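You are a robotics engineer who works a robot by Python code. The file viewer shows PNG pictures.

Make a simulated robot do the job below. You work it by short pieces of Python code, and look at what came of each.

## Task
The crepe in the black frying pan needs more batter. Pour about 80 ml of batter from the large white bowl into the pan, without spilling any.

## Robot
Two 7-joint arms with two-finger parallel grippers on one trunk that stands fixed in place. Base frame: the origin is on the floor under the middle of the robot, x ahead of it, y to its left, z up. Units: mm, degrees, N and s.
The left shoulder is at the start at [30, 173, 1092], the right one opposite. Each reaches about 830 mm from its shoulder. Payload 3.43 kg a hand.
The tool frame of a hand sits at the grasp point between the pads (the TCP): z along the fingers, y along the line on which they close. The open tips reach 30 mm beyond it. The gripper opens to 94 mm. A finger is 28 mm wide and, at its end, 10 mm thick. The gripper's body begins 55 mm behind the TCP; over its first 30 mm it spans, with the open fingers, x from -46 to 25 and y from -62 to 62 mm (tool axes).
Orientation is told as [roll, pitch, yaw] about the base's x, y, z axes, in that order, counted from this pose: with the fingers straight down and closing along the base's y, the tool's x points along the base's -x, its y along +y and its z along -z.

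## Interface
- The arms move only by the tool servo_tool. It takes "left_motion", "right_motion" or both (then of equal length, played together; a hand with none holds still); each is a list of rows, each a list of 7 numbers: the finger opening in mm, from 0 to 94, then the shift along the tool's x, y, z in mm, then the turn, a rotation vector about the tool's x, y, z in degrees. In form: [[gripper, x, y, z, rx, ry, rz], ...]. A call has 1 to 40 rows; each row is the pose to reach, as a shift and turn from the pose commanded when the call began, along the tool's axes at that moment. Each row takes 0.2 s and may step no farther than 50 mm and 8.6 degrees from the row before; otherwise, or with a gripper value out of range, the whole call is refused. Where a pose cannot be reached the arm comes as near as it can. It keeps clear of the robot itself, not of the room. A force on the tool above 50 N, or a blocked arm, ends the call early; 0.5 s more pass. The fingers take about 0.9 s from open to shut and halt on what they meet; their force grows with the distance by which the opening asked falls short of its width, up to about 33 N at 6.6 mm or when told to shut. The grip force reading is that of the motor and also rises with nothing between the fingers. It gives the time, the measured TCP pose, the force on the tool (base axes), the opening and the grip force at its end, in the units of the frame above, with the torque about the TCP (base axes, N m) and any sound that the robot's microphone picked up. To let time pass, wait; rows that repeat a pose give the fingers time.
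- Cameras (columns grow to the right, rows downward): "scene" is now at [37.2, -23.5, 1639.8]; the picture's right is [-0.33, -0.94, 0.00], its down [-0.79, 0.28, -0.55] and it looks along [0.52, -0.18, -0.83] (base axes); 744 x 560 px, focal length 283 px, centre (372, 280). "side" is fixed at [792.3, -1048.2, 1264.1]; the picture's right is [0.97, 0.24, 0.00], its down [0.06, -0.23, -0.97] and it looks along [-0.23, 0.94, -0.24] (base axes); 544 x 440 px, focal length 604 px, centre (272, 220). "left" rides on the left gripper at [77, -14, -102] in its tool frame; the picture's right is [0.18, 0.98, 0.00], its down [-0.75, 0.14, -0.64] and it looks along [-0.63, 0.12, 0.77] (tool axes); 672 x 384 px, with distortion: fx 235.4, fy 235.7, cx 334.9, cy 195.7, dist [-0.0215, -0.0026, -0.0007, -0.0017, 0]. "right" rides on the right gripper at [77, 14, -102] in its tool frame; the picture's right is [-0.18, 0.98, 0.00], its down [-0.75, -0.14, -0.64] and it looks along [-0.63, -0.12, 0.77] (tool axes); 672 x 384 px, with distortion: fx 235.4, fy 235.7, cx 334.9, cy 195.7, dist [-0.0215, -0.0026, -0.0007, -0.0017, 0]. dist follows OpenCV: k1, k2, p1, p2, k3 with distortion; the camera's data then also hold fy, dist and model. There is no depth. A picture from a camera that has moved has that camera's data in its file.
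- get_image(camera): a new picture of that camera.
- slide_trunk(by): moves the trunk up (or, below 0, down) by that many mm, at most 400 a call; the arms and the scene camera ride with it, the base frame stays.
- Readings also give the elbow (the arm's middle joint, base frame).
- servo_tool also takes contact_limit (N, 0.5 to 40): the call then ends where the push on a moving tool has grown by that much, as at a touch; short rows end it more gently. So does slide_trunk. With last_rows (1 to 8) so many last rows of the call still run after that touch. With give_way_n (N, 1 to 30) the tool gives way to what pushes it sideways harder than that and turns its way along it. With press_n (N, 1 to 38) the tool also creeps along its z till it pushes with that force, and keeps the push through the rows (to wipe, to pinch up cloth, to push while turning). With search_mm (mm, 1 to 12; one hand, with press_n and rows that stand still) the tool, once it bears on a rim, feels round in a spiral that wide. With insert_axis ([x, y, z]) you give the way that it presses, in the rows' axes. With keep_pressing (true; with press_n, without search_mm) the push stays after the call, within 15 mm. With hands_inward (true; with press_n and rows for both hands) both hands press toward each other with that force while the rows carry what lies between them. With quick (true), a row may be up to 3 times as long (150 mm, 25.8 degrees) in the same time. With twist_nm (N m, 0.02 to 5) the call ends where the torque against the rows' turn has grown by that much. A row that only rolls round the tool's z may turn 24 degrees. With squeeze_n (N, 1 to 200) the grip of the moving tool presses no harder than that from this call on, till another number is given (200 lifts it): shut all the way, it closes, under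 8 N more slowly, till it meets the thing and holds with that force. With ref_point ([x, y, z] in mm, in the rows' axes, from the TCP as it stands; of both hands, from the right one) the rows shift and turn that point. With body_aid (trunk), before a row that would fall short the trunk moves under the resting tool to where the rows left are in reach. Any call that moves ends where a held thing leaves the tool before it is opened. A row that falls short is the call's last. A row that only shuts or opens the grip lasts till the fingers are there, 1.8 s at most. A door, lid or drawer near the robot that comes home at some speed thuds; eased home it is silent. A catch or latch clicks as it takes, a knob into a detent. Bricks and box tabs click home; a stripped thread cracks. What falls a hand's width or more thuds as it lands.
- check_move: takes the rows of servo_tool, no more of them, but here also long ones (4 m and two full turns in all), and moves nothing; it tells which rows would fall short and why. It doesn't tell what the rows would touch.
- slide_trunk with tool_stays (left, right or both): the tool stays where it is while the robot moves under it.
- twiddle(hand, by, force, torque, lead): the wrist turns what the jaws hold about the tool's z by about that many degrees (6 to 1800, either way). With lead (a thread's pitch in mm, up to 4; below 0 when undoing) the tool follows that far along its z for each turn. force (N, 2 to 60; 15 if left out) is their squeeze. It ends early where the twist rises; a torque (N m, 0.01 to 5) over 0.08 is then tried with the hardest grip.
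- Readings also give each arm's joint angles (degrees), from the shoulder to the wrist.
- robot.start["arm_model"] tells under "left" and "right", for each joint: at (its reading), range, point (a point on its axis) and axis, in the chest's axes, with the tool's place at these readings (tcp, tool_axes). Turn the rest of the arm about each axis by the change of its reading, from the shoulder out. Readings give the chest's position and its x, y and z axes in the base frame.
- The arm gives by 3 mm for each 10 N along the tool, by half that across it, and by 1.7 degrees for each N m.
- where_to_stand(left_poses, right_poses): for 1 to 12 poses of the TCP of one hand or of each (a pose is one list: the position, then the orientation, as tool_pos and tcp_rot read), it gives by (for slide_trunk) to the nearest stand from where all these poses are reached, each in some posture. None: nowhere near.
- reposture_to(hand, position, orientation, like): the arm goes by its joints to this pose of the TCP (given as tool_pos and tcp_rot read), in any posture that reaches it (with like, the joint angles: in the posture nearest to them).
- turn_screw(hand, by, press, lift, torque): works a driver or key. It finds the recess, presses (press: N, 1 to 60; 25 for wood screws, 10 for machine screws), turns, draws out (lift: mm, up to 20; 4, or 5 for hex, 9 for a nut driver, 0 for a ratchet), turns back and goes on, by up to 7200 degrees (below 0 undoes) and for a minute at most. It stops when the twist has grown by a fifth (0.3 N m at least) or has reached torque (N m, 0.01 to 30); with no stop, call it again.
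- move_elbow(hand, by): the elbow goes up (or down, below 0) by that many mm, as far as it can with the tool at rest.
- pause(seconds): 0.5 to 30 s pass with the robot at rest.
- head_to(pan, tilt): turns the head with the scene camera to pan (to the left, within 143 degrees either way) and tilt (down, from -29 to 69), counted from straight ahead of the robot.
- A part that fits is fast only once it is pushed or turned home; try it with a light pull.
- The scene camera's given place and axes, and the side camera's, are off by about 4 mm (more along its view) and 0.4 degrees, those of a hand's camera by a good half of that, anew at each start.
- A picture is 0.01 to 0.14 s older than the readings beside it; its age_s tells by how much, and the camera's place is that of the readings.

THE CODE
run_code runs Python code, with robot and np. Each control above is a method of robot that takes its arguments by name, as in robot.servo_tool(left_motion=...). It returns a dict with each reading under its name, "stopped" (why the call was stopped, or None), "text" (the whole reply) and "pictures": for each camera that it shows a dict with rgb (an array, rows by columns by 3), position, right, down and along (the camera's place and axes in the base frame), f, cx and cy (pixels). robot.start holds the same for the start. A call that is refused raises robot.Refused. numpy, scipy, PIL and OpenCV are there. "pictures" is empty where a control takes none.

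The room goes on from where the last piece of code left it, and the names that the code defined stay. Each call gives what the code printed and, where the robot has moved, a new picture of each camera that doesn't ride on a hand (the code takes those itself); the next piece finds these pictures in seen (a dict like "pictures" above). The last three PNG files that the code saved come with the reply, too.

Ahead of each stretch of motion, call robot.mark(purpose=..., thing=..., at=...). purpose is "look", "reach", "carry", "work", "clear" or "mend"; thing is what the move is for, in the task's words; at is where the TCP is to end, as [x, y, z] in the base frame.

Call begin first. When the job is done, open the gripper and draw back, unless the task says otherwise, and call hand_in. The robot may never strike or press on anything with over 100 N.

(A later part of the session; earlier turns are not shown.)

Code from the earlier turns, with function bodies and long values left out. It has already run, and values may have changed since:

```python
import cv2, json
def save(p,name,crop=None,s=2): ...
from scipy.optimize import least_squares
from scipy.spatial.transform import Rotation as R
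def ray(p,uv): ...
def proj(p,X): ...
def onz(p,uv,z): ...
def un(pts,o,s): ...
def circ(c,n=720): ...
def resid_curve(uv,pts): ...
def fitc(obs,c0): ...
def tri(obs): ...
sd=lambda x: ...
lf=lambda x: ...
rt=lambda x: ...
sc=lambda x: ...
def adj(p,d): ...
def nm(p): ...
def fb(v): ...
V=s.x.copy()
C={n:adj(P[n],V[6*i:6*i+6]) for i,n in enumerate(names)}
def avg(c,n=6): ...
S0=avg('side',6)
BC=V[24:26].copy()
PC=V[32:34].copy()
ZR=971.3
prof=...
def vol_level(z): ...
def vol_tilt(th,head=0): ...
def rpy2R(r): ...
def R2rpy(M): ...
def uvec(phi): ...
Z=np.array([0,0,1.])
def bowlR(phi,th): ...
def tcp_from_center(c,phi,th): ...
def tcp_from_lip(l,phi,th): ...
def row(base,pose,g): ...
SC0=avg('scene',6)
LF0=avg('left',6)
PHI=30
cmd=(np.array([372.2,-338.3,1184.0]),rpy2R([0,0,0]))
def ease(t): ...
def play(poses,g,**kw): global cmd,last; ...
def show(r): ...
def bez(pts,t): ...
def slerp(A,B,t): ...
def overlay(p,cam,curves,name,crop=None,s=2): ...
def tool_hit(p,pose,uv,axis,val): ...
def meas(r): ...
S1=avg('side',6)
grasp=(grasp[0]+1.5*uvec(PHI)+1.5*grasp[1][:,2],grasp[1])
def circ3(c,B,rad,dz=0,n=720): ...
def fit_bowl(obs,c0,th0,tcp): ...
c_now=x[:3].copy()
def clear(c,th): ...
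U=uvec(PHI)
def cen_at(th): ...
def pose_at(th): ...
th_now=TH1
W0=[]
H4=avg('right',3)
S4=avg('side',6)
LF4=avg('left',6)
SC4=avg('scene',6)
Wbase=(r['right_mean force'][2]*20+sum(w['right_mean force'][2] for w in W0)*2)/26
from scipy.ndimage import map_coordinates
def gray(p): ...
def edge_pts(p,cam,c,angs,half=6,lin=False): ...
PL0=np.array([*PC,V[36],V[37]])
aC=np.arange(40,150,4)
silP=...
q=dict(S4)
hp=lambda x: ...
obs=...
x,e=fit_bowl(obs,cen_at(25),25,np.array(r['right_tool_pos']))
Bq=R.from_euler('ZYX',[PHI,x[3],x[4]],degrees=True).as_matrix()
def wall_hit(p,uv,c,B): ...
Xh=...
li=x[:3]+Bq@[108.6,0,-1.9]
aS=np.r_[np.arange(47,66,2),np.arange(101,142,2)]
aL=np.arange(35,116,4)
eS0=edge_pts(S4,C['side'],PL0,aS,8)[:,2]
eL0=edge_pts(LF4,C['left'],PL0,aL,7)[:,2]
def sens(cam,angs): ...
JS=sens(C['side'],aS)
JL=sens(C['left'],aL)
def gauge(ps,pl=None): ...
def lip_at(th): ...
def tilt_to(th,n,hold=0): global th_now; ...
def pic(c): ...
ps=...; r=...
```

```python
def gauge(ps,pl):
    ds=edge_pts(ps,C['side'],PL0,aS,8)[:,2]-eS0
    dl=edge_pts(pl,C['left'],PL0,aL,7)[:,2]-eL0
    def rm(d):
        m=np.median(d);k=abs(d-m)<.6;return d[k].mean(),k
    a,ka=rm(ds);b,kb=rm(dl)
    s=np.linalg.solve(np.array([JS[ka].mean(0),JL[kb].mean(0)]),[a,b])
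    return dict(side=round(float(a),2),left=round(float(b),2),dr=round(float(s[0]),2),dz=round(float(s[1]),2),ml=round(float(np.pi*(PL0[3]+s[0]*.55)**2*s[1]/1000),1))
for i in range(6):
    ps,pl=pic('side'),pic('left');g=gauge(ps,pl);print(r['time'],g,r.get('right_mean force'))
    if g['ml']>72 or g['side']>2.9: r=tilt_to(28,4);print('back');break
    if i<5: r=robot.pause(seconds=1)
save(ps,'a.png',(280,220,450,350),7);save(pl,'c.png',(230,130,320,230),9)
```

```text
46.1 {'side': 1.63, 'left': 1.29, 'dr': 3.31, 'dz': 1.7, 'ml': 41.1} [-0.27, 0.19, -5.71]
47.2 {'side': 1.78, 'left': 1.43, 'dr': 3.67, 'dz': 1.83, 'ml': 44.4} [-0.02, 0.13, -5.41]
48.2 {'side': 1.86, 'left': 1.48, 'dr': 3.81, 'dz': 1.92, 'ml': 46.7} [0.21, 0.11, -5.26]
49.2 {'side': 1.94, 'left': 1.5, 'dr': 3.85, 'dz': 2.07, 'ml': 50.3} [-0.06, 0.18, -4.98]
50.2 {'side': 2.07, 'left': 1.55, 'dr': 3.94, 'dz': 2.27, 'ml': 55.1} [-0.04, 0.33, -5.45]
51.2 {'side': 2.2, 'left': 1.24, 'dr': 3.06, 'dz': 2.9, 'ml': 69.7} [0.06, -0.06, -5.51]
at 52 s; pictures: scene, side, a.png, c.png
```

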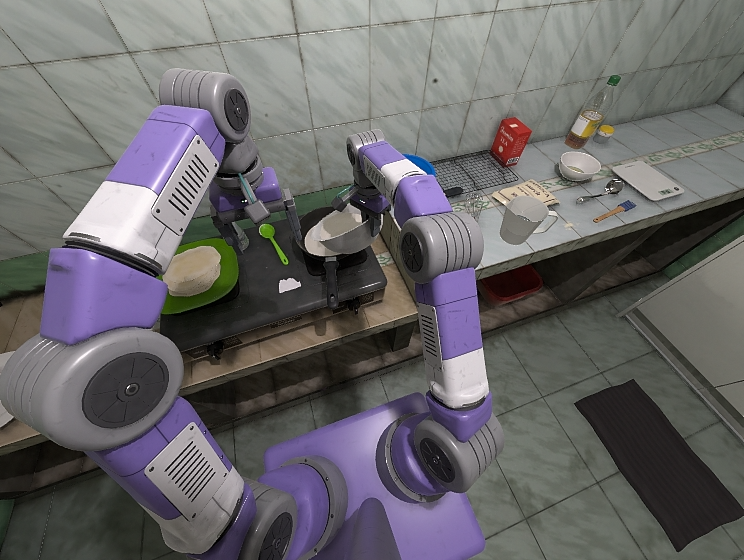

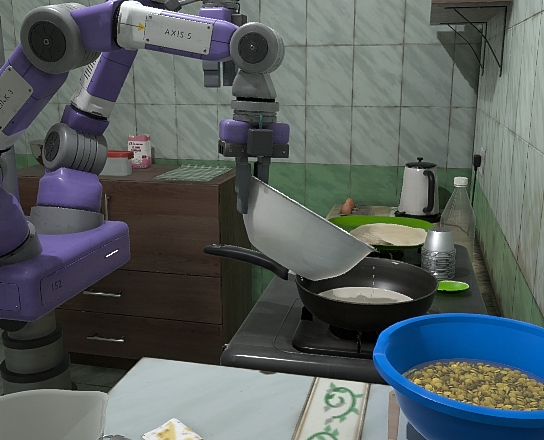

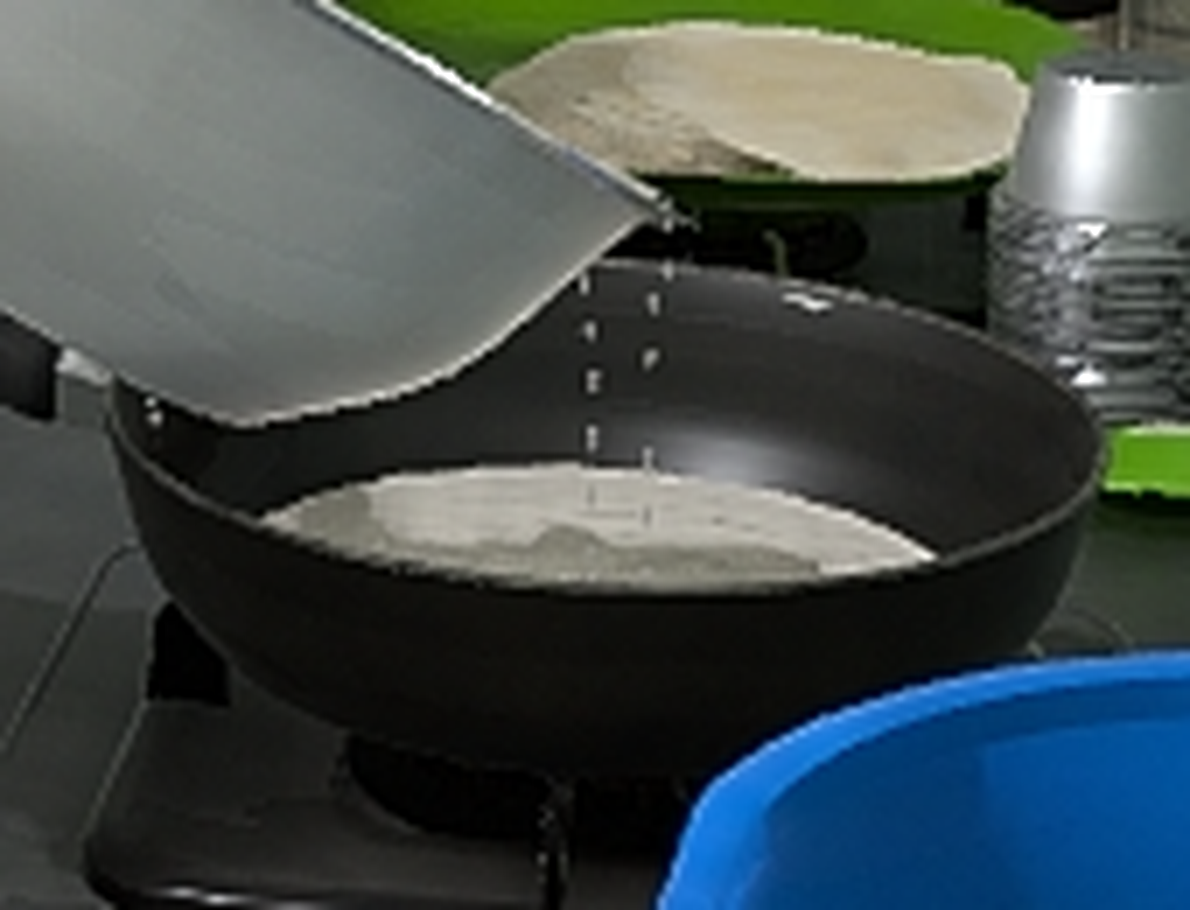

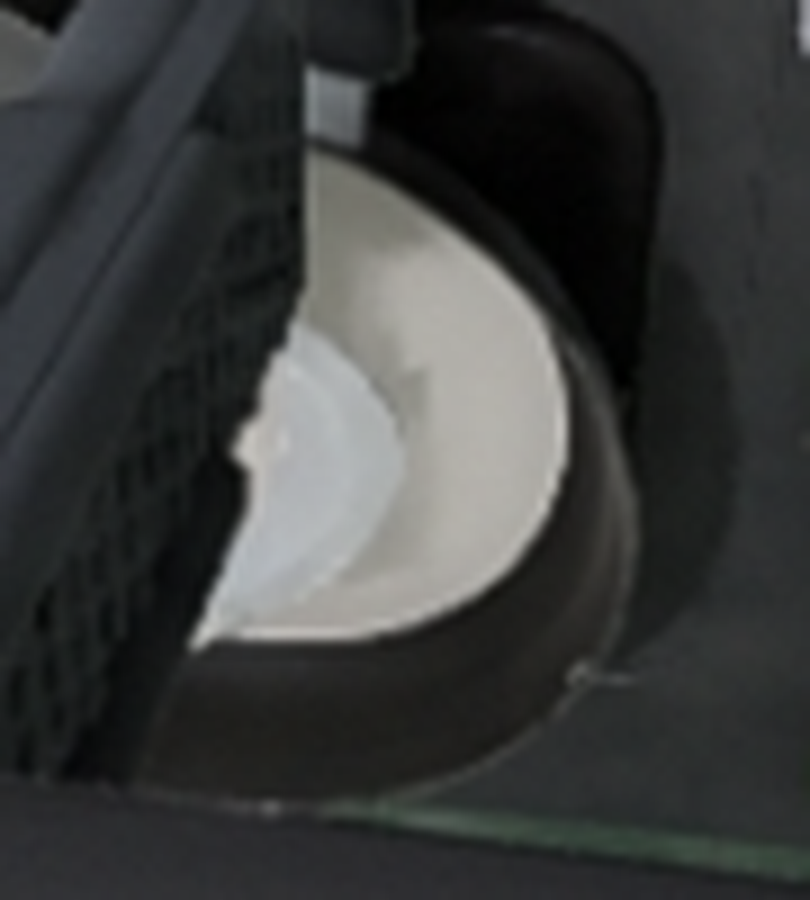

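```python
for i in range(3):
    r=robot.pause(seconds=5)
    ps,pl=pic('side'),pic('left');g=gauge(ps,pl);print(r['time'],g,r.get('right_mean force'),r['right_tcp_rot'])
save(ps,'a.png',(280,220,450,370),7);save(pic('right'),'b.png')
```

```text
60.2 {'side': 1.0, 'left': 0.33, 'dr': 0.74, 'dz': 1.61, 'ml': 37.6} [0.06, 0.03, -5.34] [-3.4, -0.1, -60.2]
66.0 {'side': 1.33, 'left': 0.79, 'dr': 1.96, 'dz': 1.72, 'ml': 40.7} [-0.08, 0.06, -5.28] [-3.4, -0.1, -60.2]
71.6 {'side': 1.34, 'left': 0.83, 'dr': 2.07, 'dz': 1.68, 'ml': 39.8} [0.0, -0.01, -5.22] [-3.4, -0.1, -60.2]
at 73 s; pictures: scene, side, a.png, b.png
```

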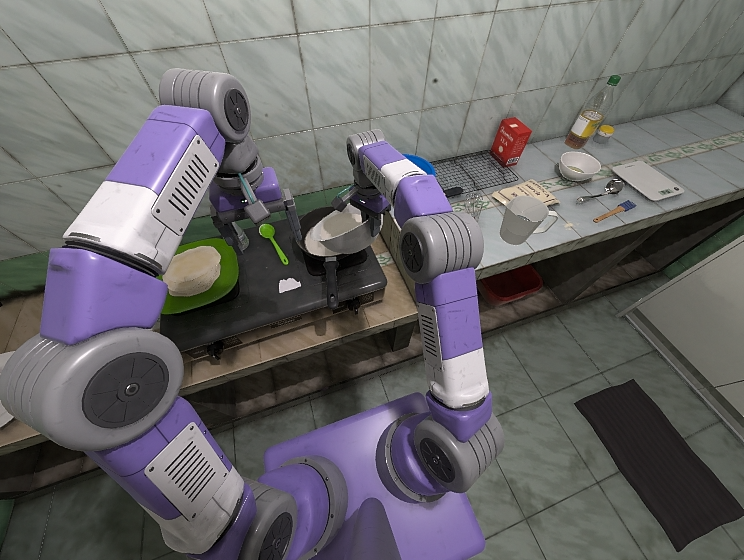

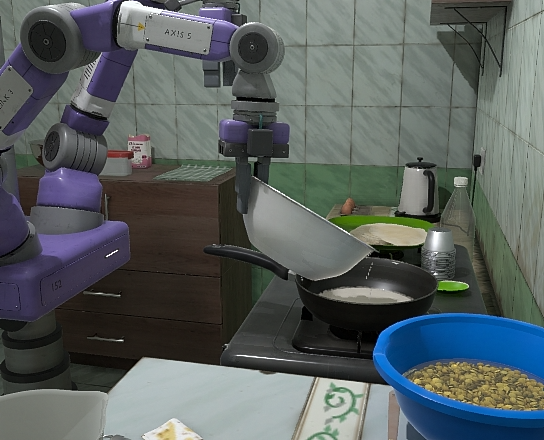

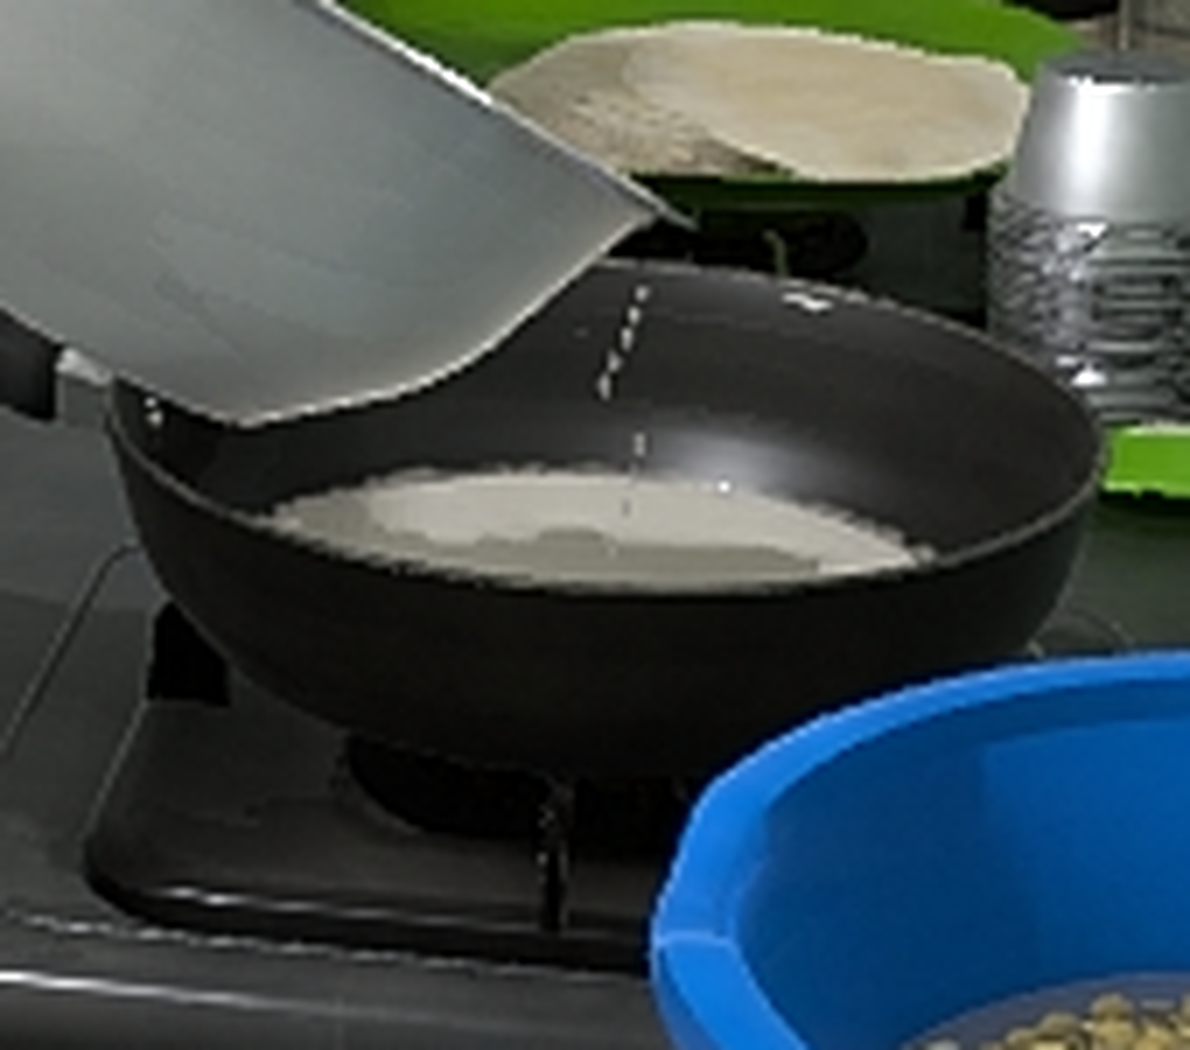

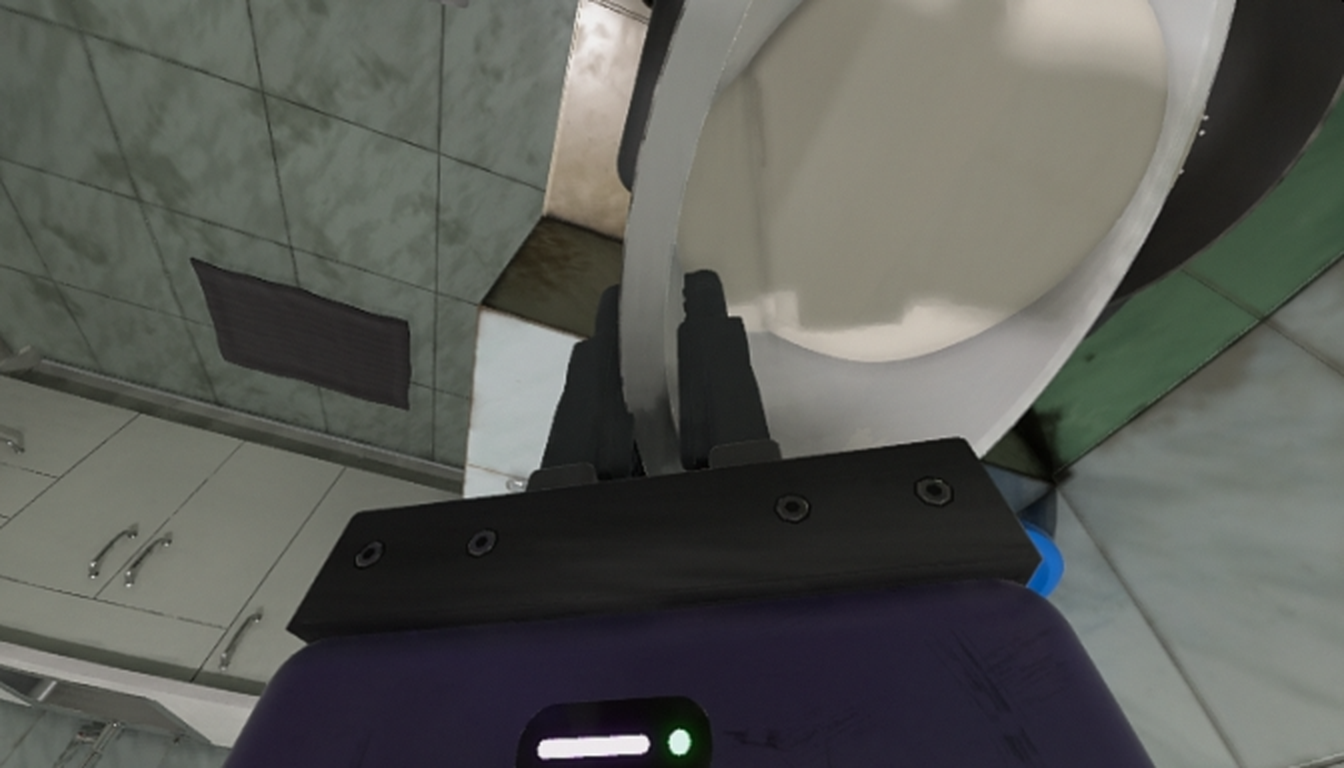

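```python
H5=pic('right')
r=tilt_to(25,8);show(r)
r=robot.pause(seconds=26);print(r['right_mean force'],r['left_mean force'],r['right_tcp_rot'],r['right_tool_pos'],r['right_mean force'][2]-Wbase)
H6=avg('right',3);S6=avg('side',4);LF6=avg('left',4);print(gauge(S6,LF6))
save(S6,'a.png',(280,220,450,370),7);save(H6,'b.png');save(LF6,'c.png',(230,130,320,230),9)
```

```text
{'stopped': None, 'time': 78.5, 'right_tool_pos': [539.1, -206.3, 1085.5], 'right_tcp_rot': [4.4, -0.1, -60.2], 'right_ft_force': [-0.1, 0.3, -5.2], 'right_torque': [-0.26, 0.49, 0.02], 'right_width': 14.1, 'right_grip_force': 33.2, 'right_joint angles': [-13.3, 32.6, -15.6, 75.6, -10.2, 69.2, 63.2], 'right_elbow': [229.6, -222.7, 1342.6]}
[-0.01, 0.04, -5.23] [-0.04, 0.02, 0.01] [4.4, -0.1, -60.2] [539.2, -206.6, 1085.5] 0.7346153846153838
{'side': 2.28, 'left': 1.44, 'dr': 3.62, 'dz': 2.81, 'ml': 68.1}
at 104 s; pictures: scene, side, a.png, b.png, c.png
```

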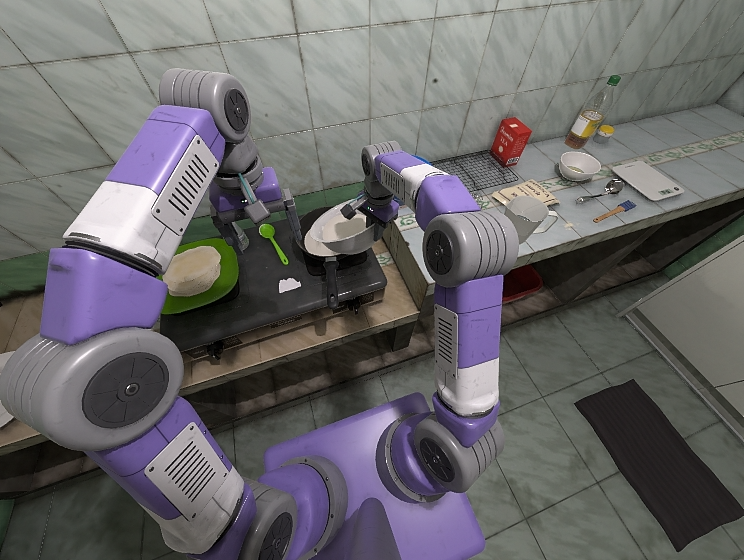

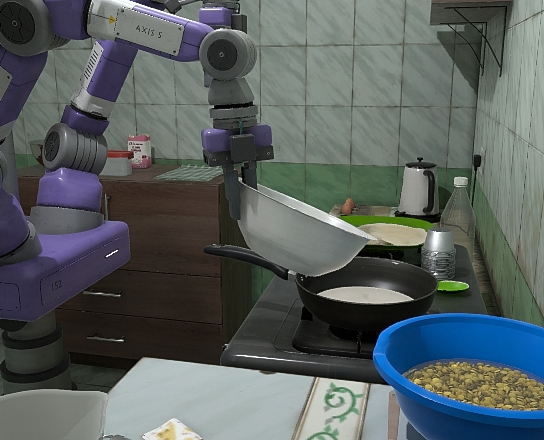

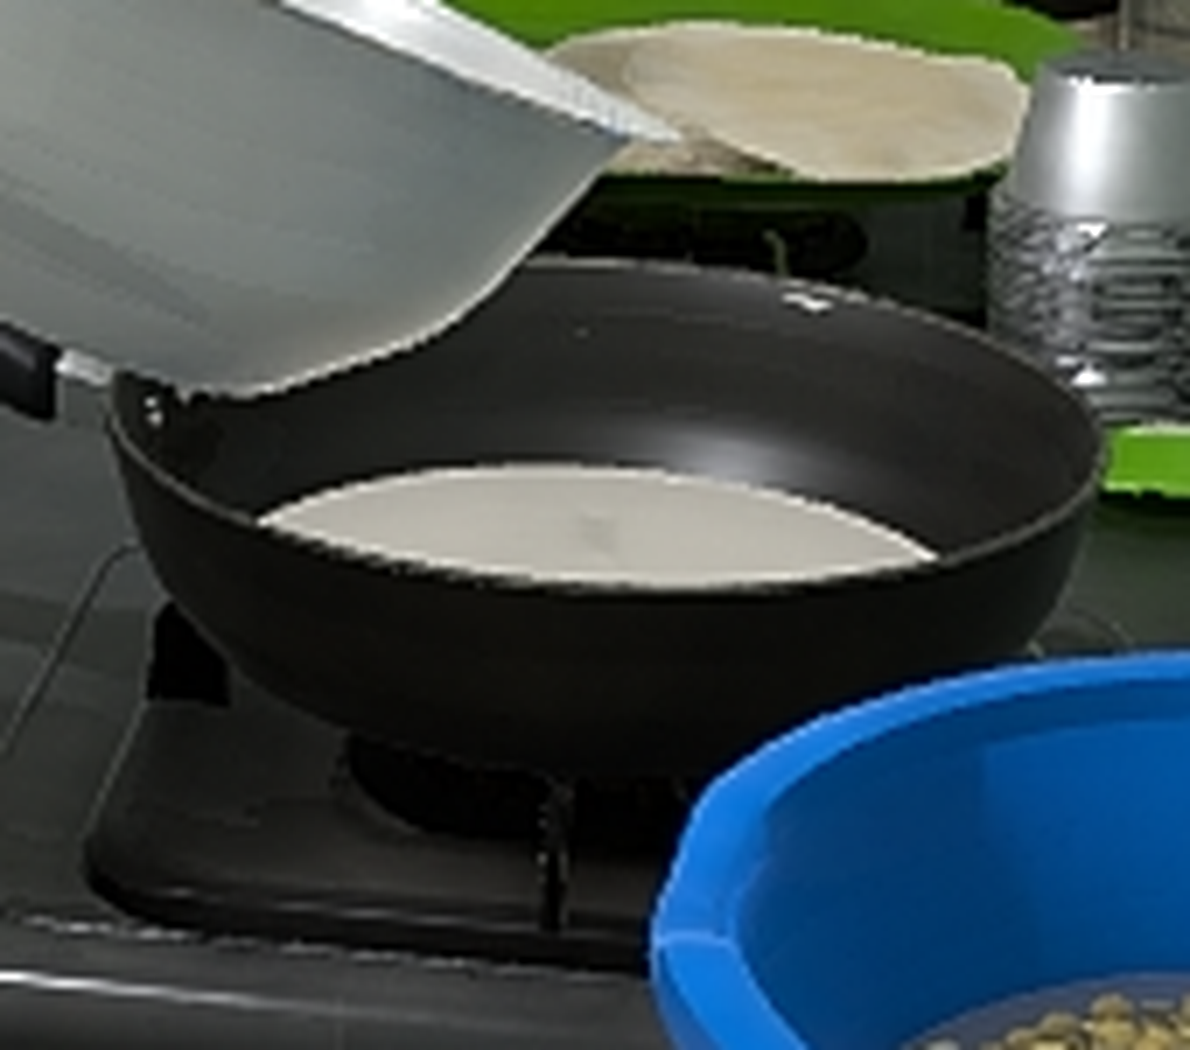

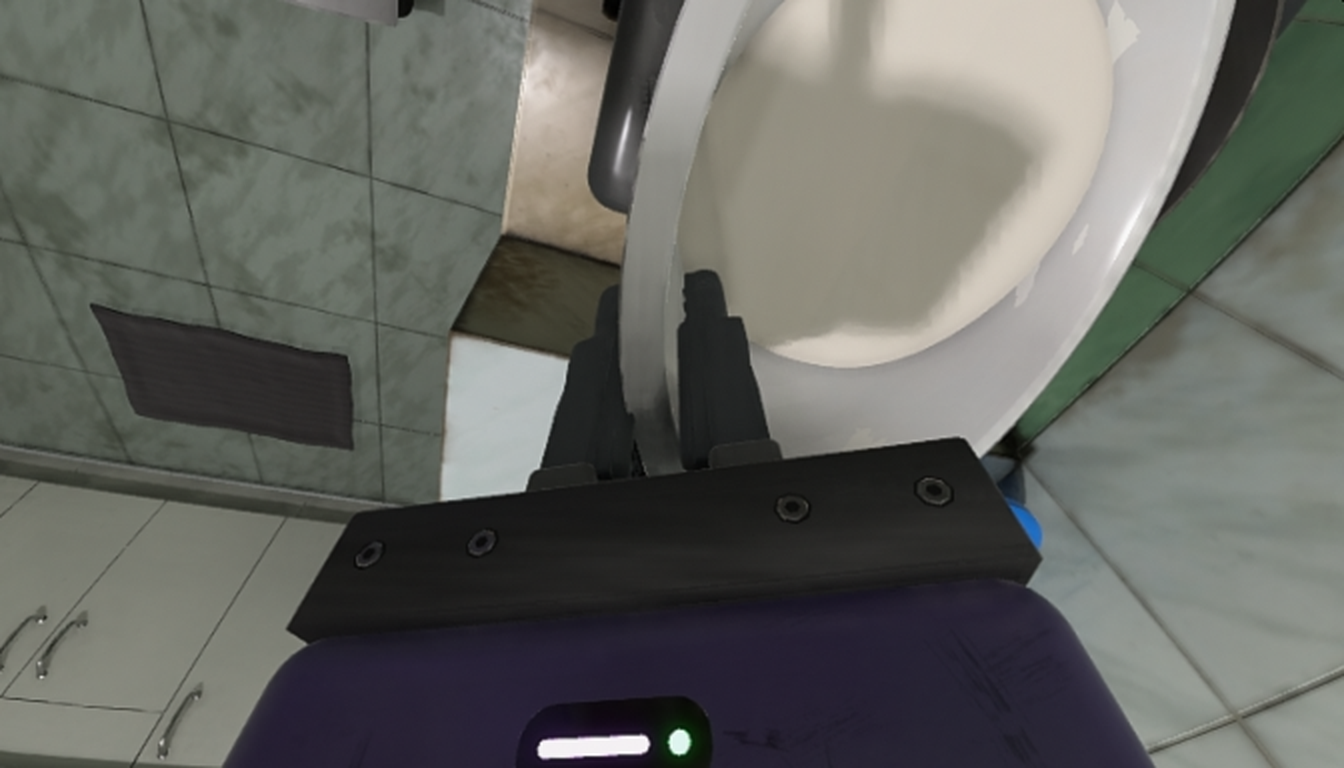

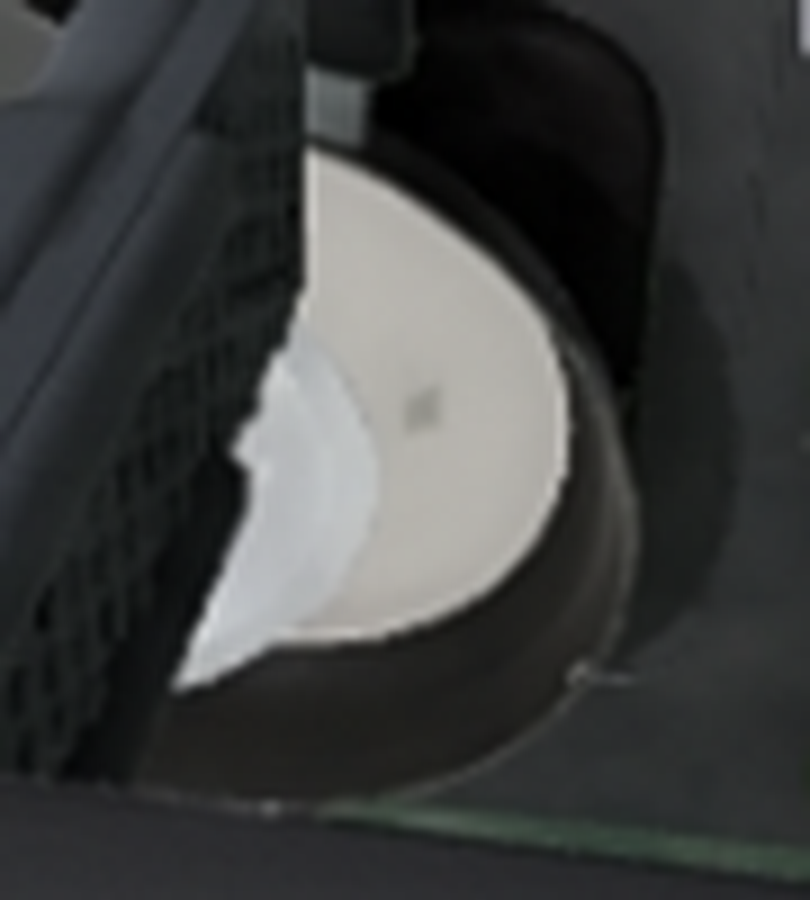

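```python
x4=x.copy();B4=Bq.copy()
def chroma(p):
    a=np.array(p['rgb'],float);return (a[...,0]-a[...,2])/a.mean(2)*180
def bowl_edge(p,pts):
    # sub-pixel batter edge along rays from the surface's middle
    g=chroma(p);c=np.array([450,85.]);out=[]
    for q in pts:
        n_=(q-c)/np.linalg.norm(q-c);t=np.array([-n_[1],n_[0]]);s_=np.arange(-14,8,.1)
        v=np.mean([map_coordinates(g,[(q+k*t)[1]+s_*n_[1],(q+k*t)[0]+s_*n_[0]],order=1) for k in(-2,-1,0,1,2)],0)
        hi=np.median(v[:40]);lo=np.median(v[-40:]);i=np.argmax(v<(hi+lo)/2);out.append(q+s_[i]*n_)
    return np.array(out)
pts=hp([(1126,70),(1124,100),(1118,135),(1108,168),(1095,195),(1055,255),(1000,310),(970,333),(940,352),(910,365),(880,373),(850,376),(820,374),(790,367)])
e4=bowl_edge(H4,pts);e6=bowl_edge(H6,pts)
X4=wall_hit(H4,e4,x4[:3],B4);X6=wall_hit(H4,e6,x4[:3],B4)
L4=(X4-x4[:3])@B4;L6=(X6-x4[:3])@B4
def volL(L,th):
    t=np.radians(th);h=(L-[108.6,0,-1.9])@[-np.sin(t),0,np.cos(t)];return np.array([vol_tilt(th,a) for a in h])
v4=volL(L4,x4[3]);v6=volL(L6,x4[3]+.3);print(v4,v6,v4-v6,np.median(v4-v6))
for box in((520,550,105,135),(590,615,20,60)):
    a=gray(H4)[box[2]:box[3],box[0]:box[1]];b=gray(H6)[box[2]:box[3],box[0]:box[1]];print(cv2.phaseCorrelate(a,b))
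```

```text
[476.06 478.37 477.93 481.5  479.7  479.49 486.6  489.09 488.56 498.48 516.47 513.17 513.73 511.83] [409.   413.02 407.7  410.33 414.91 414.12 421.21 416.43 426.33 428.32 451.3  443.35 436.96 449.19] [67.07 65.35 70.23 71.17 64.78 65.36 65.39 72.66 62.22 70.16 65.17 69.83 76.77 62.64] 66.2273049807896
((-0.5439336432454596, 0.07944387867716252), 0.6412095773395717)
((0.9574704129070657, -0.08805743804862587), 0.8920391358202956)
at 104 s; pictures: none, as the robot has not moved
```

```python
robot.mark(purpose='work',thing='batter from the large white bowl into the black frying pan',at=[float(a) for a in pose_at(33.9)[0]])
r=tilt_to(33.9,14);show(r)
E0=5+31*(-3.43-r['right_tcp_rot'][0]);E0=.5*E0+.5*24
T=float(np.clip((1/max(E0-12,3)-1/E0)/.007-1.2,1,8));print(E0,T)
r=robot.pause(seconds=T);print(r['right_mean force'],r['right_tcp_rot'])
ps=pic('side')
r=tilt_to(25,8)
r=robot.pause(seconds=20);print(r['right_mean force'],r['right_tcp_rot'],r['right_mean force'][2]-Wbase)
H7=avg('right',3);S7=avg('side',4);LF7=avg('left',4);print(gauge(S7,LF7))
e7=bowl_edge(H7,pts);L7=(wall_hit(H4,e7,x4[:3],B4)-x4[:3])@B4;v7=volL(L7,x4[3]+4.7-r['right_tcp_rot'][0]);print(v4-v7,np.median(v4-v7),np.mean(v6-v7))
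save(ps,'a.png',(280,220,450,370),6);save(S7,'b.png',(280,220,450,370),6);save(H7,'c.png')
```

```text
{'stopped': None, 'time': 107.6, 'right_tool_pos': [552.2, -198.5, 1092.9], 'right_tcp_rot': [-4.2, 0.0, -60.0], 'right_ft_force': [-0.4, -0.1, -5.1], 'right_torque': [-0.24, 0.44, 0.0], 'right_width': 14.1, 'right_grip_force': 33.1, 'right_joint angles': [-13.9, 41.9, -16.3, 59.6, -11.3, 84.2, 63.4], 'right_elbow': [268.2, -202.4, 1314.4]}
26.435000000000002 3.29248983454843
[-0.08, 0.16, -5.15] [-4.2, 0.0, -60.0]
[0.0, 0.05, -5.06] [4.4, 0.2, -59.9] 0.9046153846153846
{'side': 2.69, 'left': 1.67, 'dr': 4.11, 'dz': 3.39, 'ml': 82.5}
[85.28 81.58 83.03 86.6  78.35 81.02 77.   81.31 69.33 76.98 82.34 74.78 85.8  71.81] 81.16476256391584 11.885975987687194
at 134 s; pictures: scene, side, a.png, b.png, c.png
```

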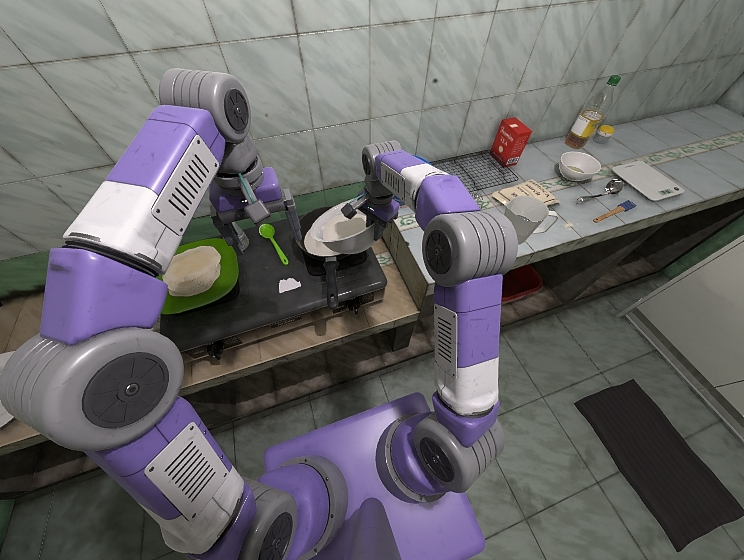

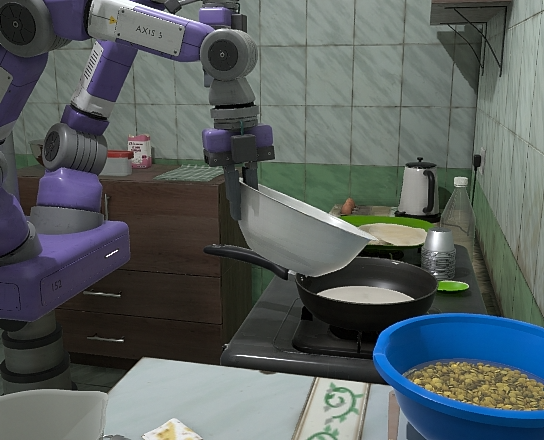

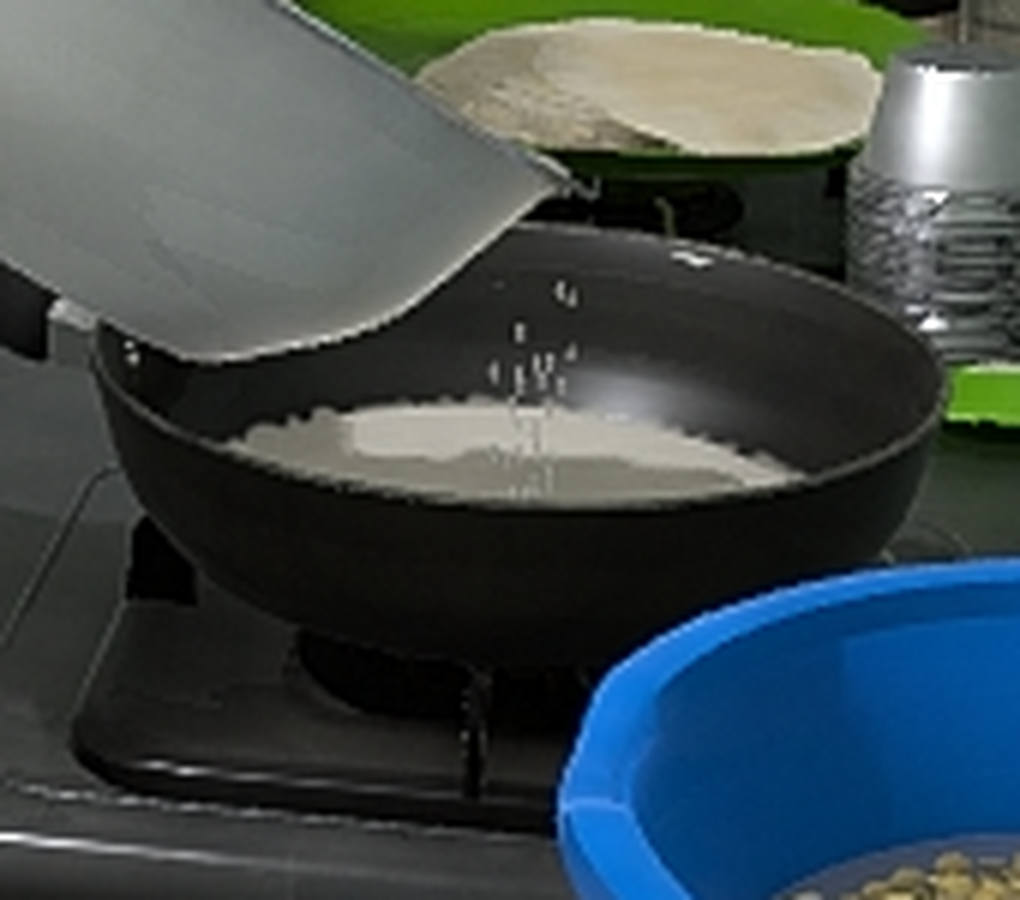

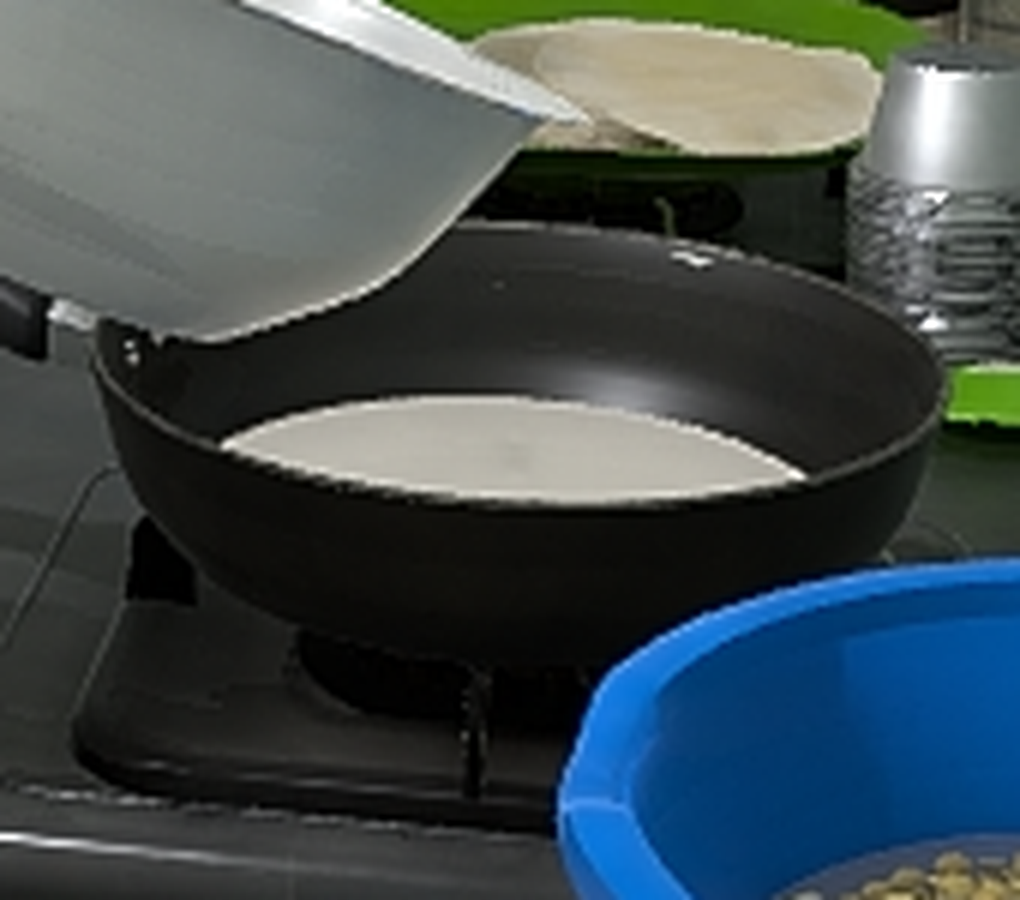

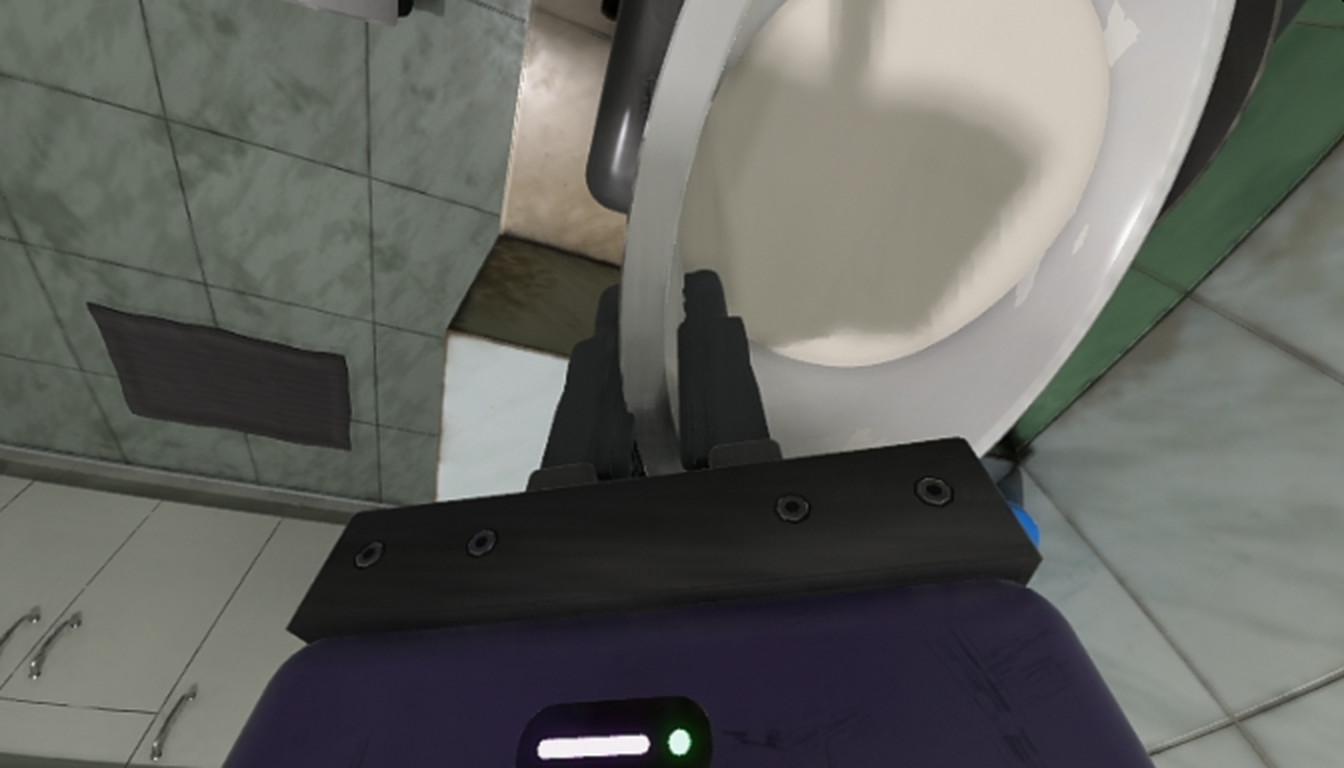

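```python
robot.mark(purpose='carry',thing='large white bowl',at=[float(a) for a in grasp[0]])
c_end=c_now-26*Z;th_end=1.6
n=30;path=[]
for i in range(n):
    s_=(i+1)/n;t=ease(s_)
    c=bez([cen_at(25),cen_at(25)+[-5,-60,28],c_end+[0,15,110],c_end],t)
    th=25+(th_end-25)*ease(np.clip(s_/.55,0,1));path.append((c,th))
print(np.min([clear(c,th) for c,th in path],0))
r=play([tcp_from_center(c,PHI,th) for c,th in path],0);show(r)
p0=cmd[0].copy();n=5
r=play([(p0+(grasp[0]+.5*Z-p0)*(i+1)/n,grasp[1]) for i in range(n)],0,contact_limit=9);show(r)
S8=pic('side');overlay(S8,C['side'],[circ([*BC,ZR,119.8],120)],'b.png',(60,230,460,440),3)
```

```text
[22 35 30]
{'stopped': None, 'time': 140.2, 'right_tool_pos': [516.2, -470.5, 967.5], 'right_tcp_rot': [27.8, -0.2, -60.2], 'right_ft_force': [-0.1, 0.3, -5.8], 'right_torque': [-0.26, 0.48, 0.04], 'right_width': 14.1, 'right_grip_force': 33.2, 'right_joint angles': [32.4, 35.2, -7.7, 75.7, 20.0, 48.5, 7.6], 'right_elbow': [209.2, -370.3, 1278.8]}
{'stopped': None, 'time': 141.8, 'right_tool_pos': [516.3, -471.4, 954.1], 'right_tcp_rot': [28.7, -0.1, -60.2], 'right_ft_force': [-0.2, -0.8, -1.7], 'right_torque': [0.02, 0.06, -0.08], 'right_width': 14.0, 'right_grip_force': 32.8, 'right_joint angles': [33.7, 36.2, -6.6, 76.4, 21.5, 46.9, 5.5], 'right_elbow': [212.5, -372.7, 1273.5]}
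at 142 s; pictures: scene, side, b.png
```

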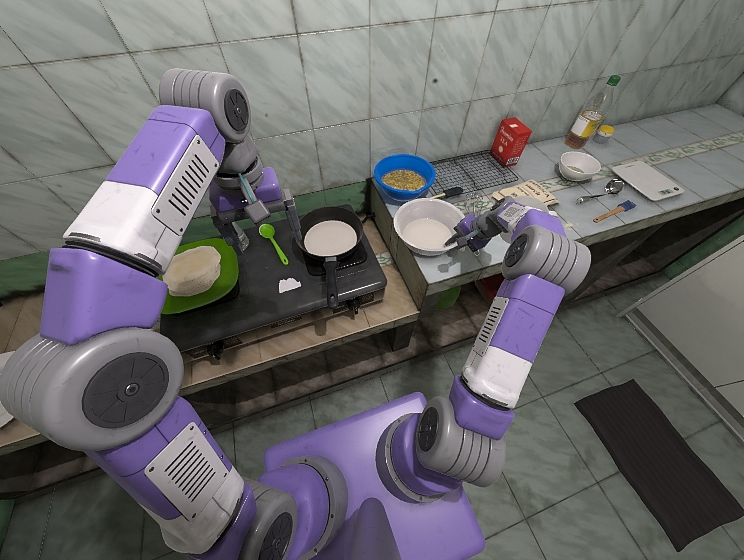

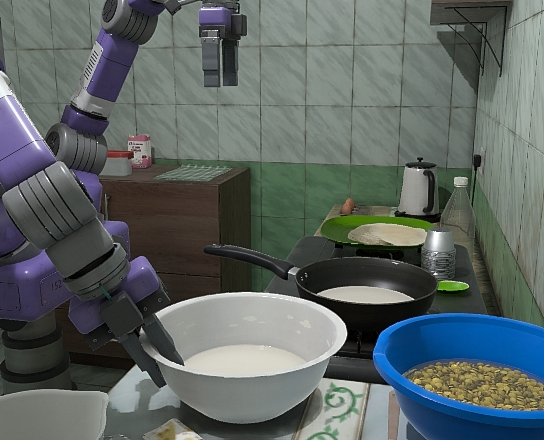

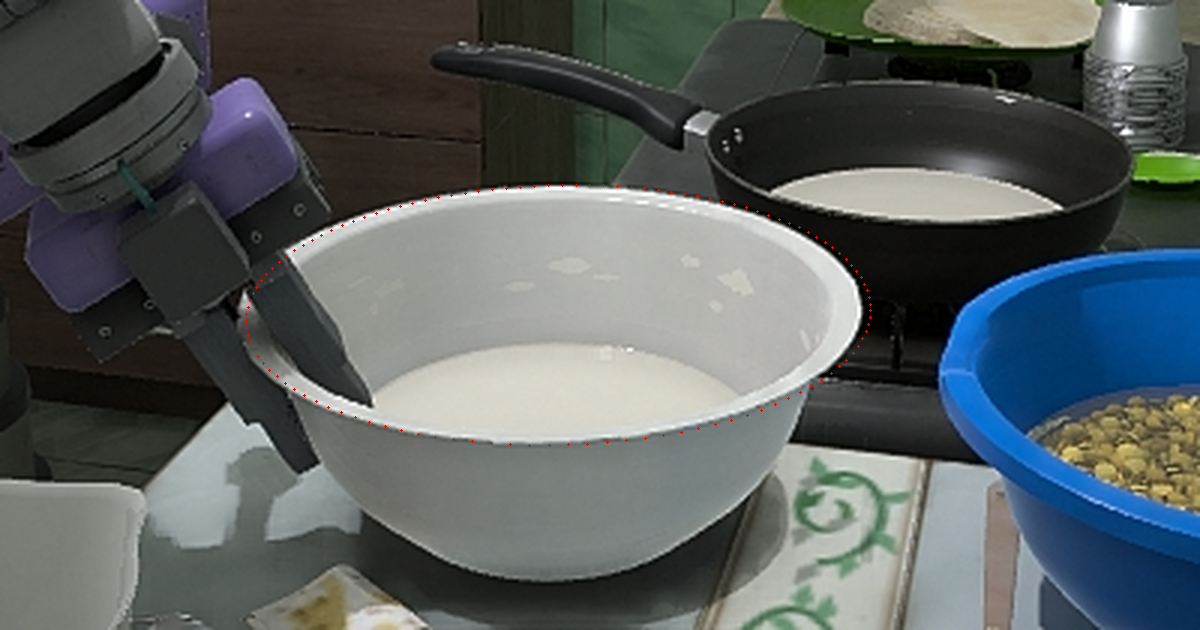

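```python
p0,M0=cmd;pe=p0-150*M0[:,2]+30*Z
robot.mark(purpose='clear',thing='large white bowl',at=[float(a) for a in pe])
n=10;ts=[ease((i+1)/n) for i in range(n)]
r=play([cmd]+[(bez([p0,p0-110*M0[:,2],pe],t),M0) for t in ts],[46]+[46,46,50,58,68,78,88,94,94,94]);show(r)
S9=avg('side',3);SC9=avg('scene',3);LF9=avg('left',3);print(gauge(S9,LF9))
save(S9,'a.png',(100,220,480,440),3.5);save(SC9,'b.png',(250,140,550,330),4.5);save(pic('right'),'c.png')
```

```text
{'stopped': None, 'time': 145.0, 'right_tool_pos': [455.0, -506.3, 1117.5], 'right_tcp_rot': [28.1, 0.0, -60.0], 'right_ft_force': [-0.3, 0.8, -0.5], 'right_torque': [0.0, -0.05, -0.01], 'right_width': 94.0, 'right_grip_force': 0.1, 'right_joint angles': [33.5, 21.4, -9.8, 68.6, 16.9, 69.4, 10.6], 'right_elbow': [149.7, -353.9, 1330.5]}
{'side': 2.69, 'left': 1.69, 'dr': 4.08, 'dz': 3.4, 'ml': 82.9}
at 145 s; pictures: scene, side, a.png, b.png, c.png
```

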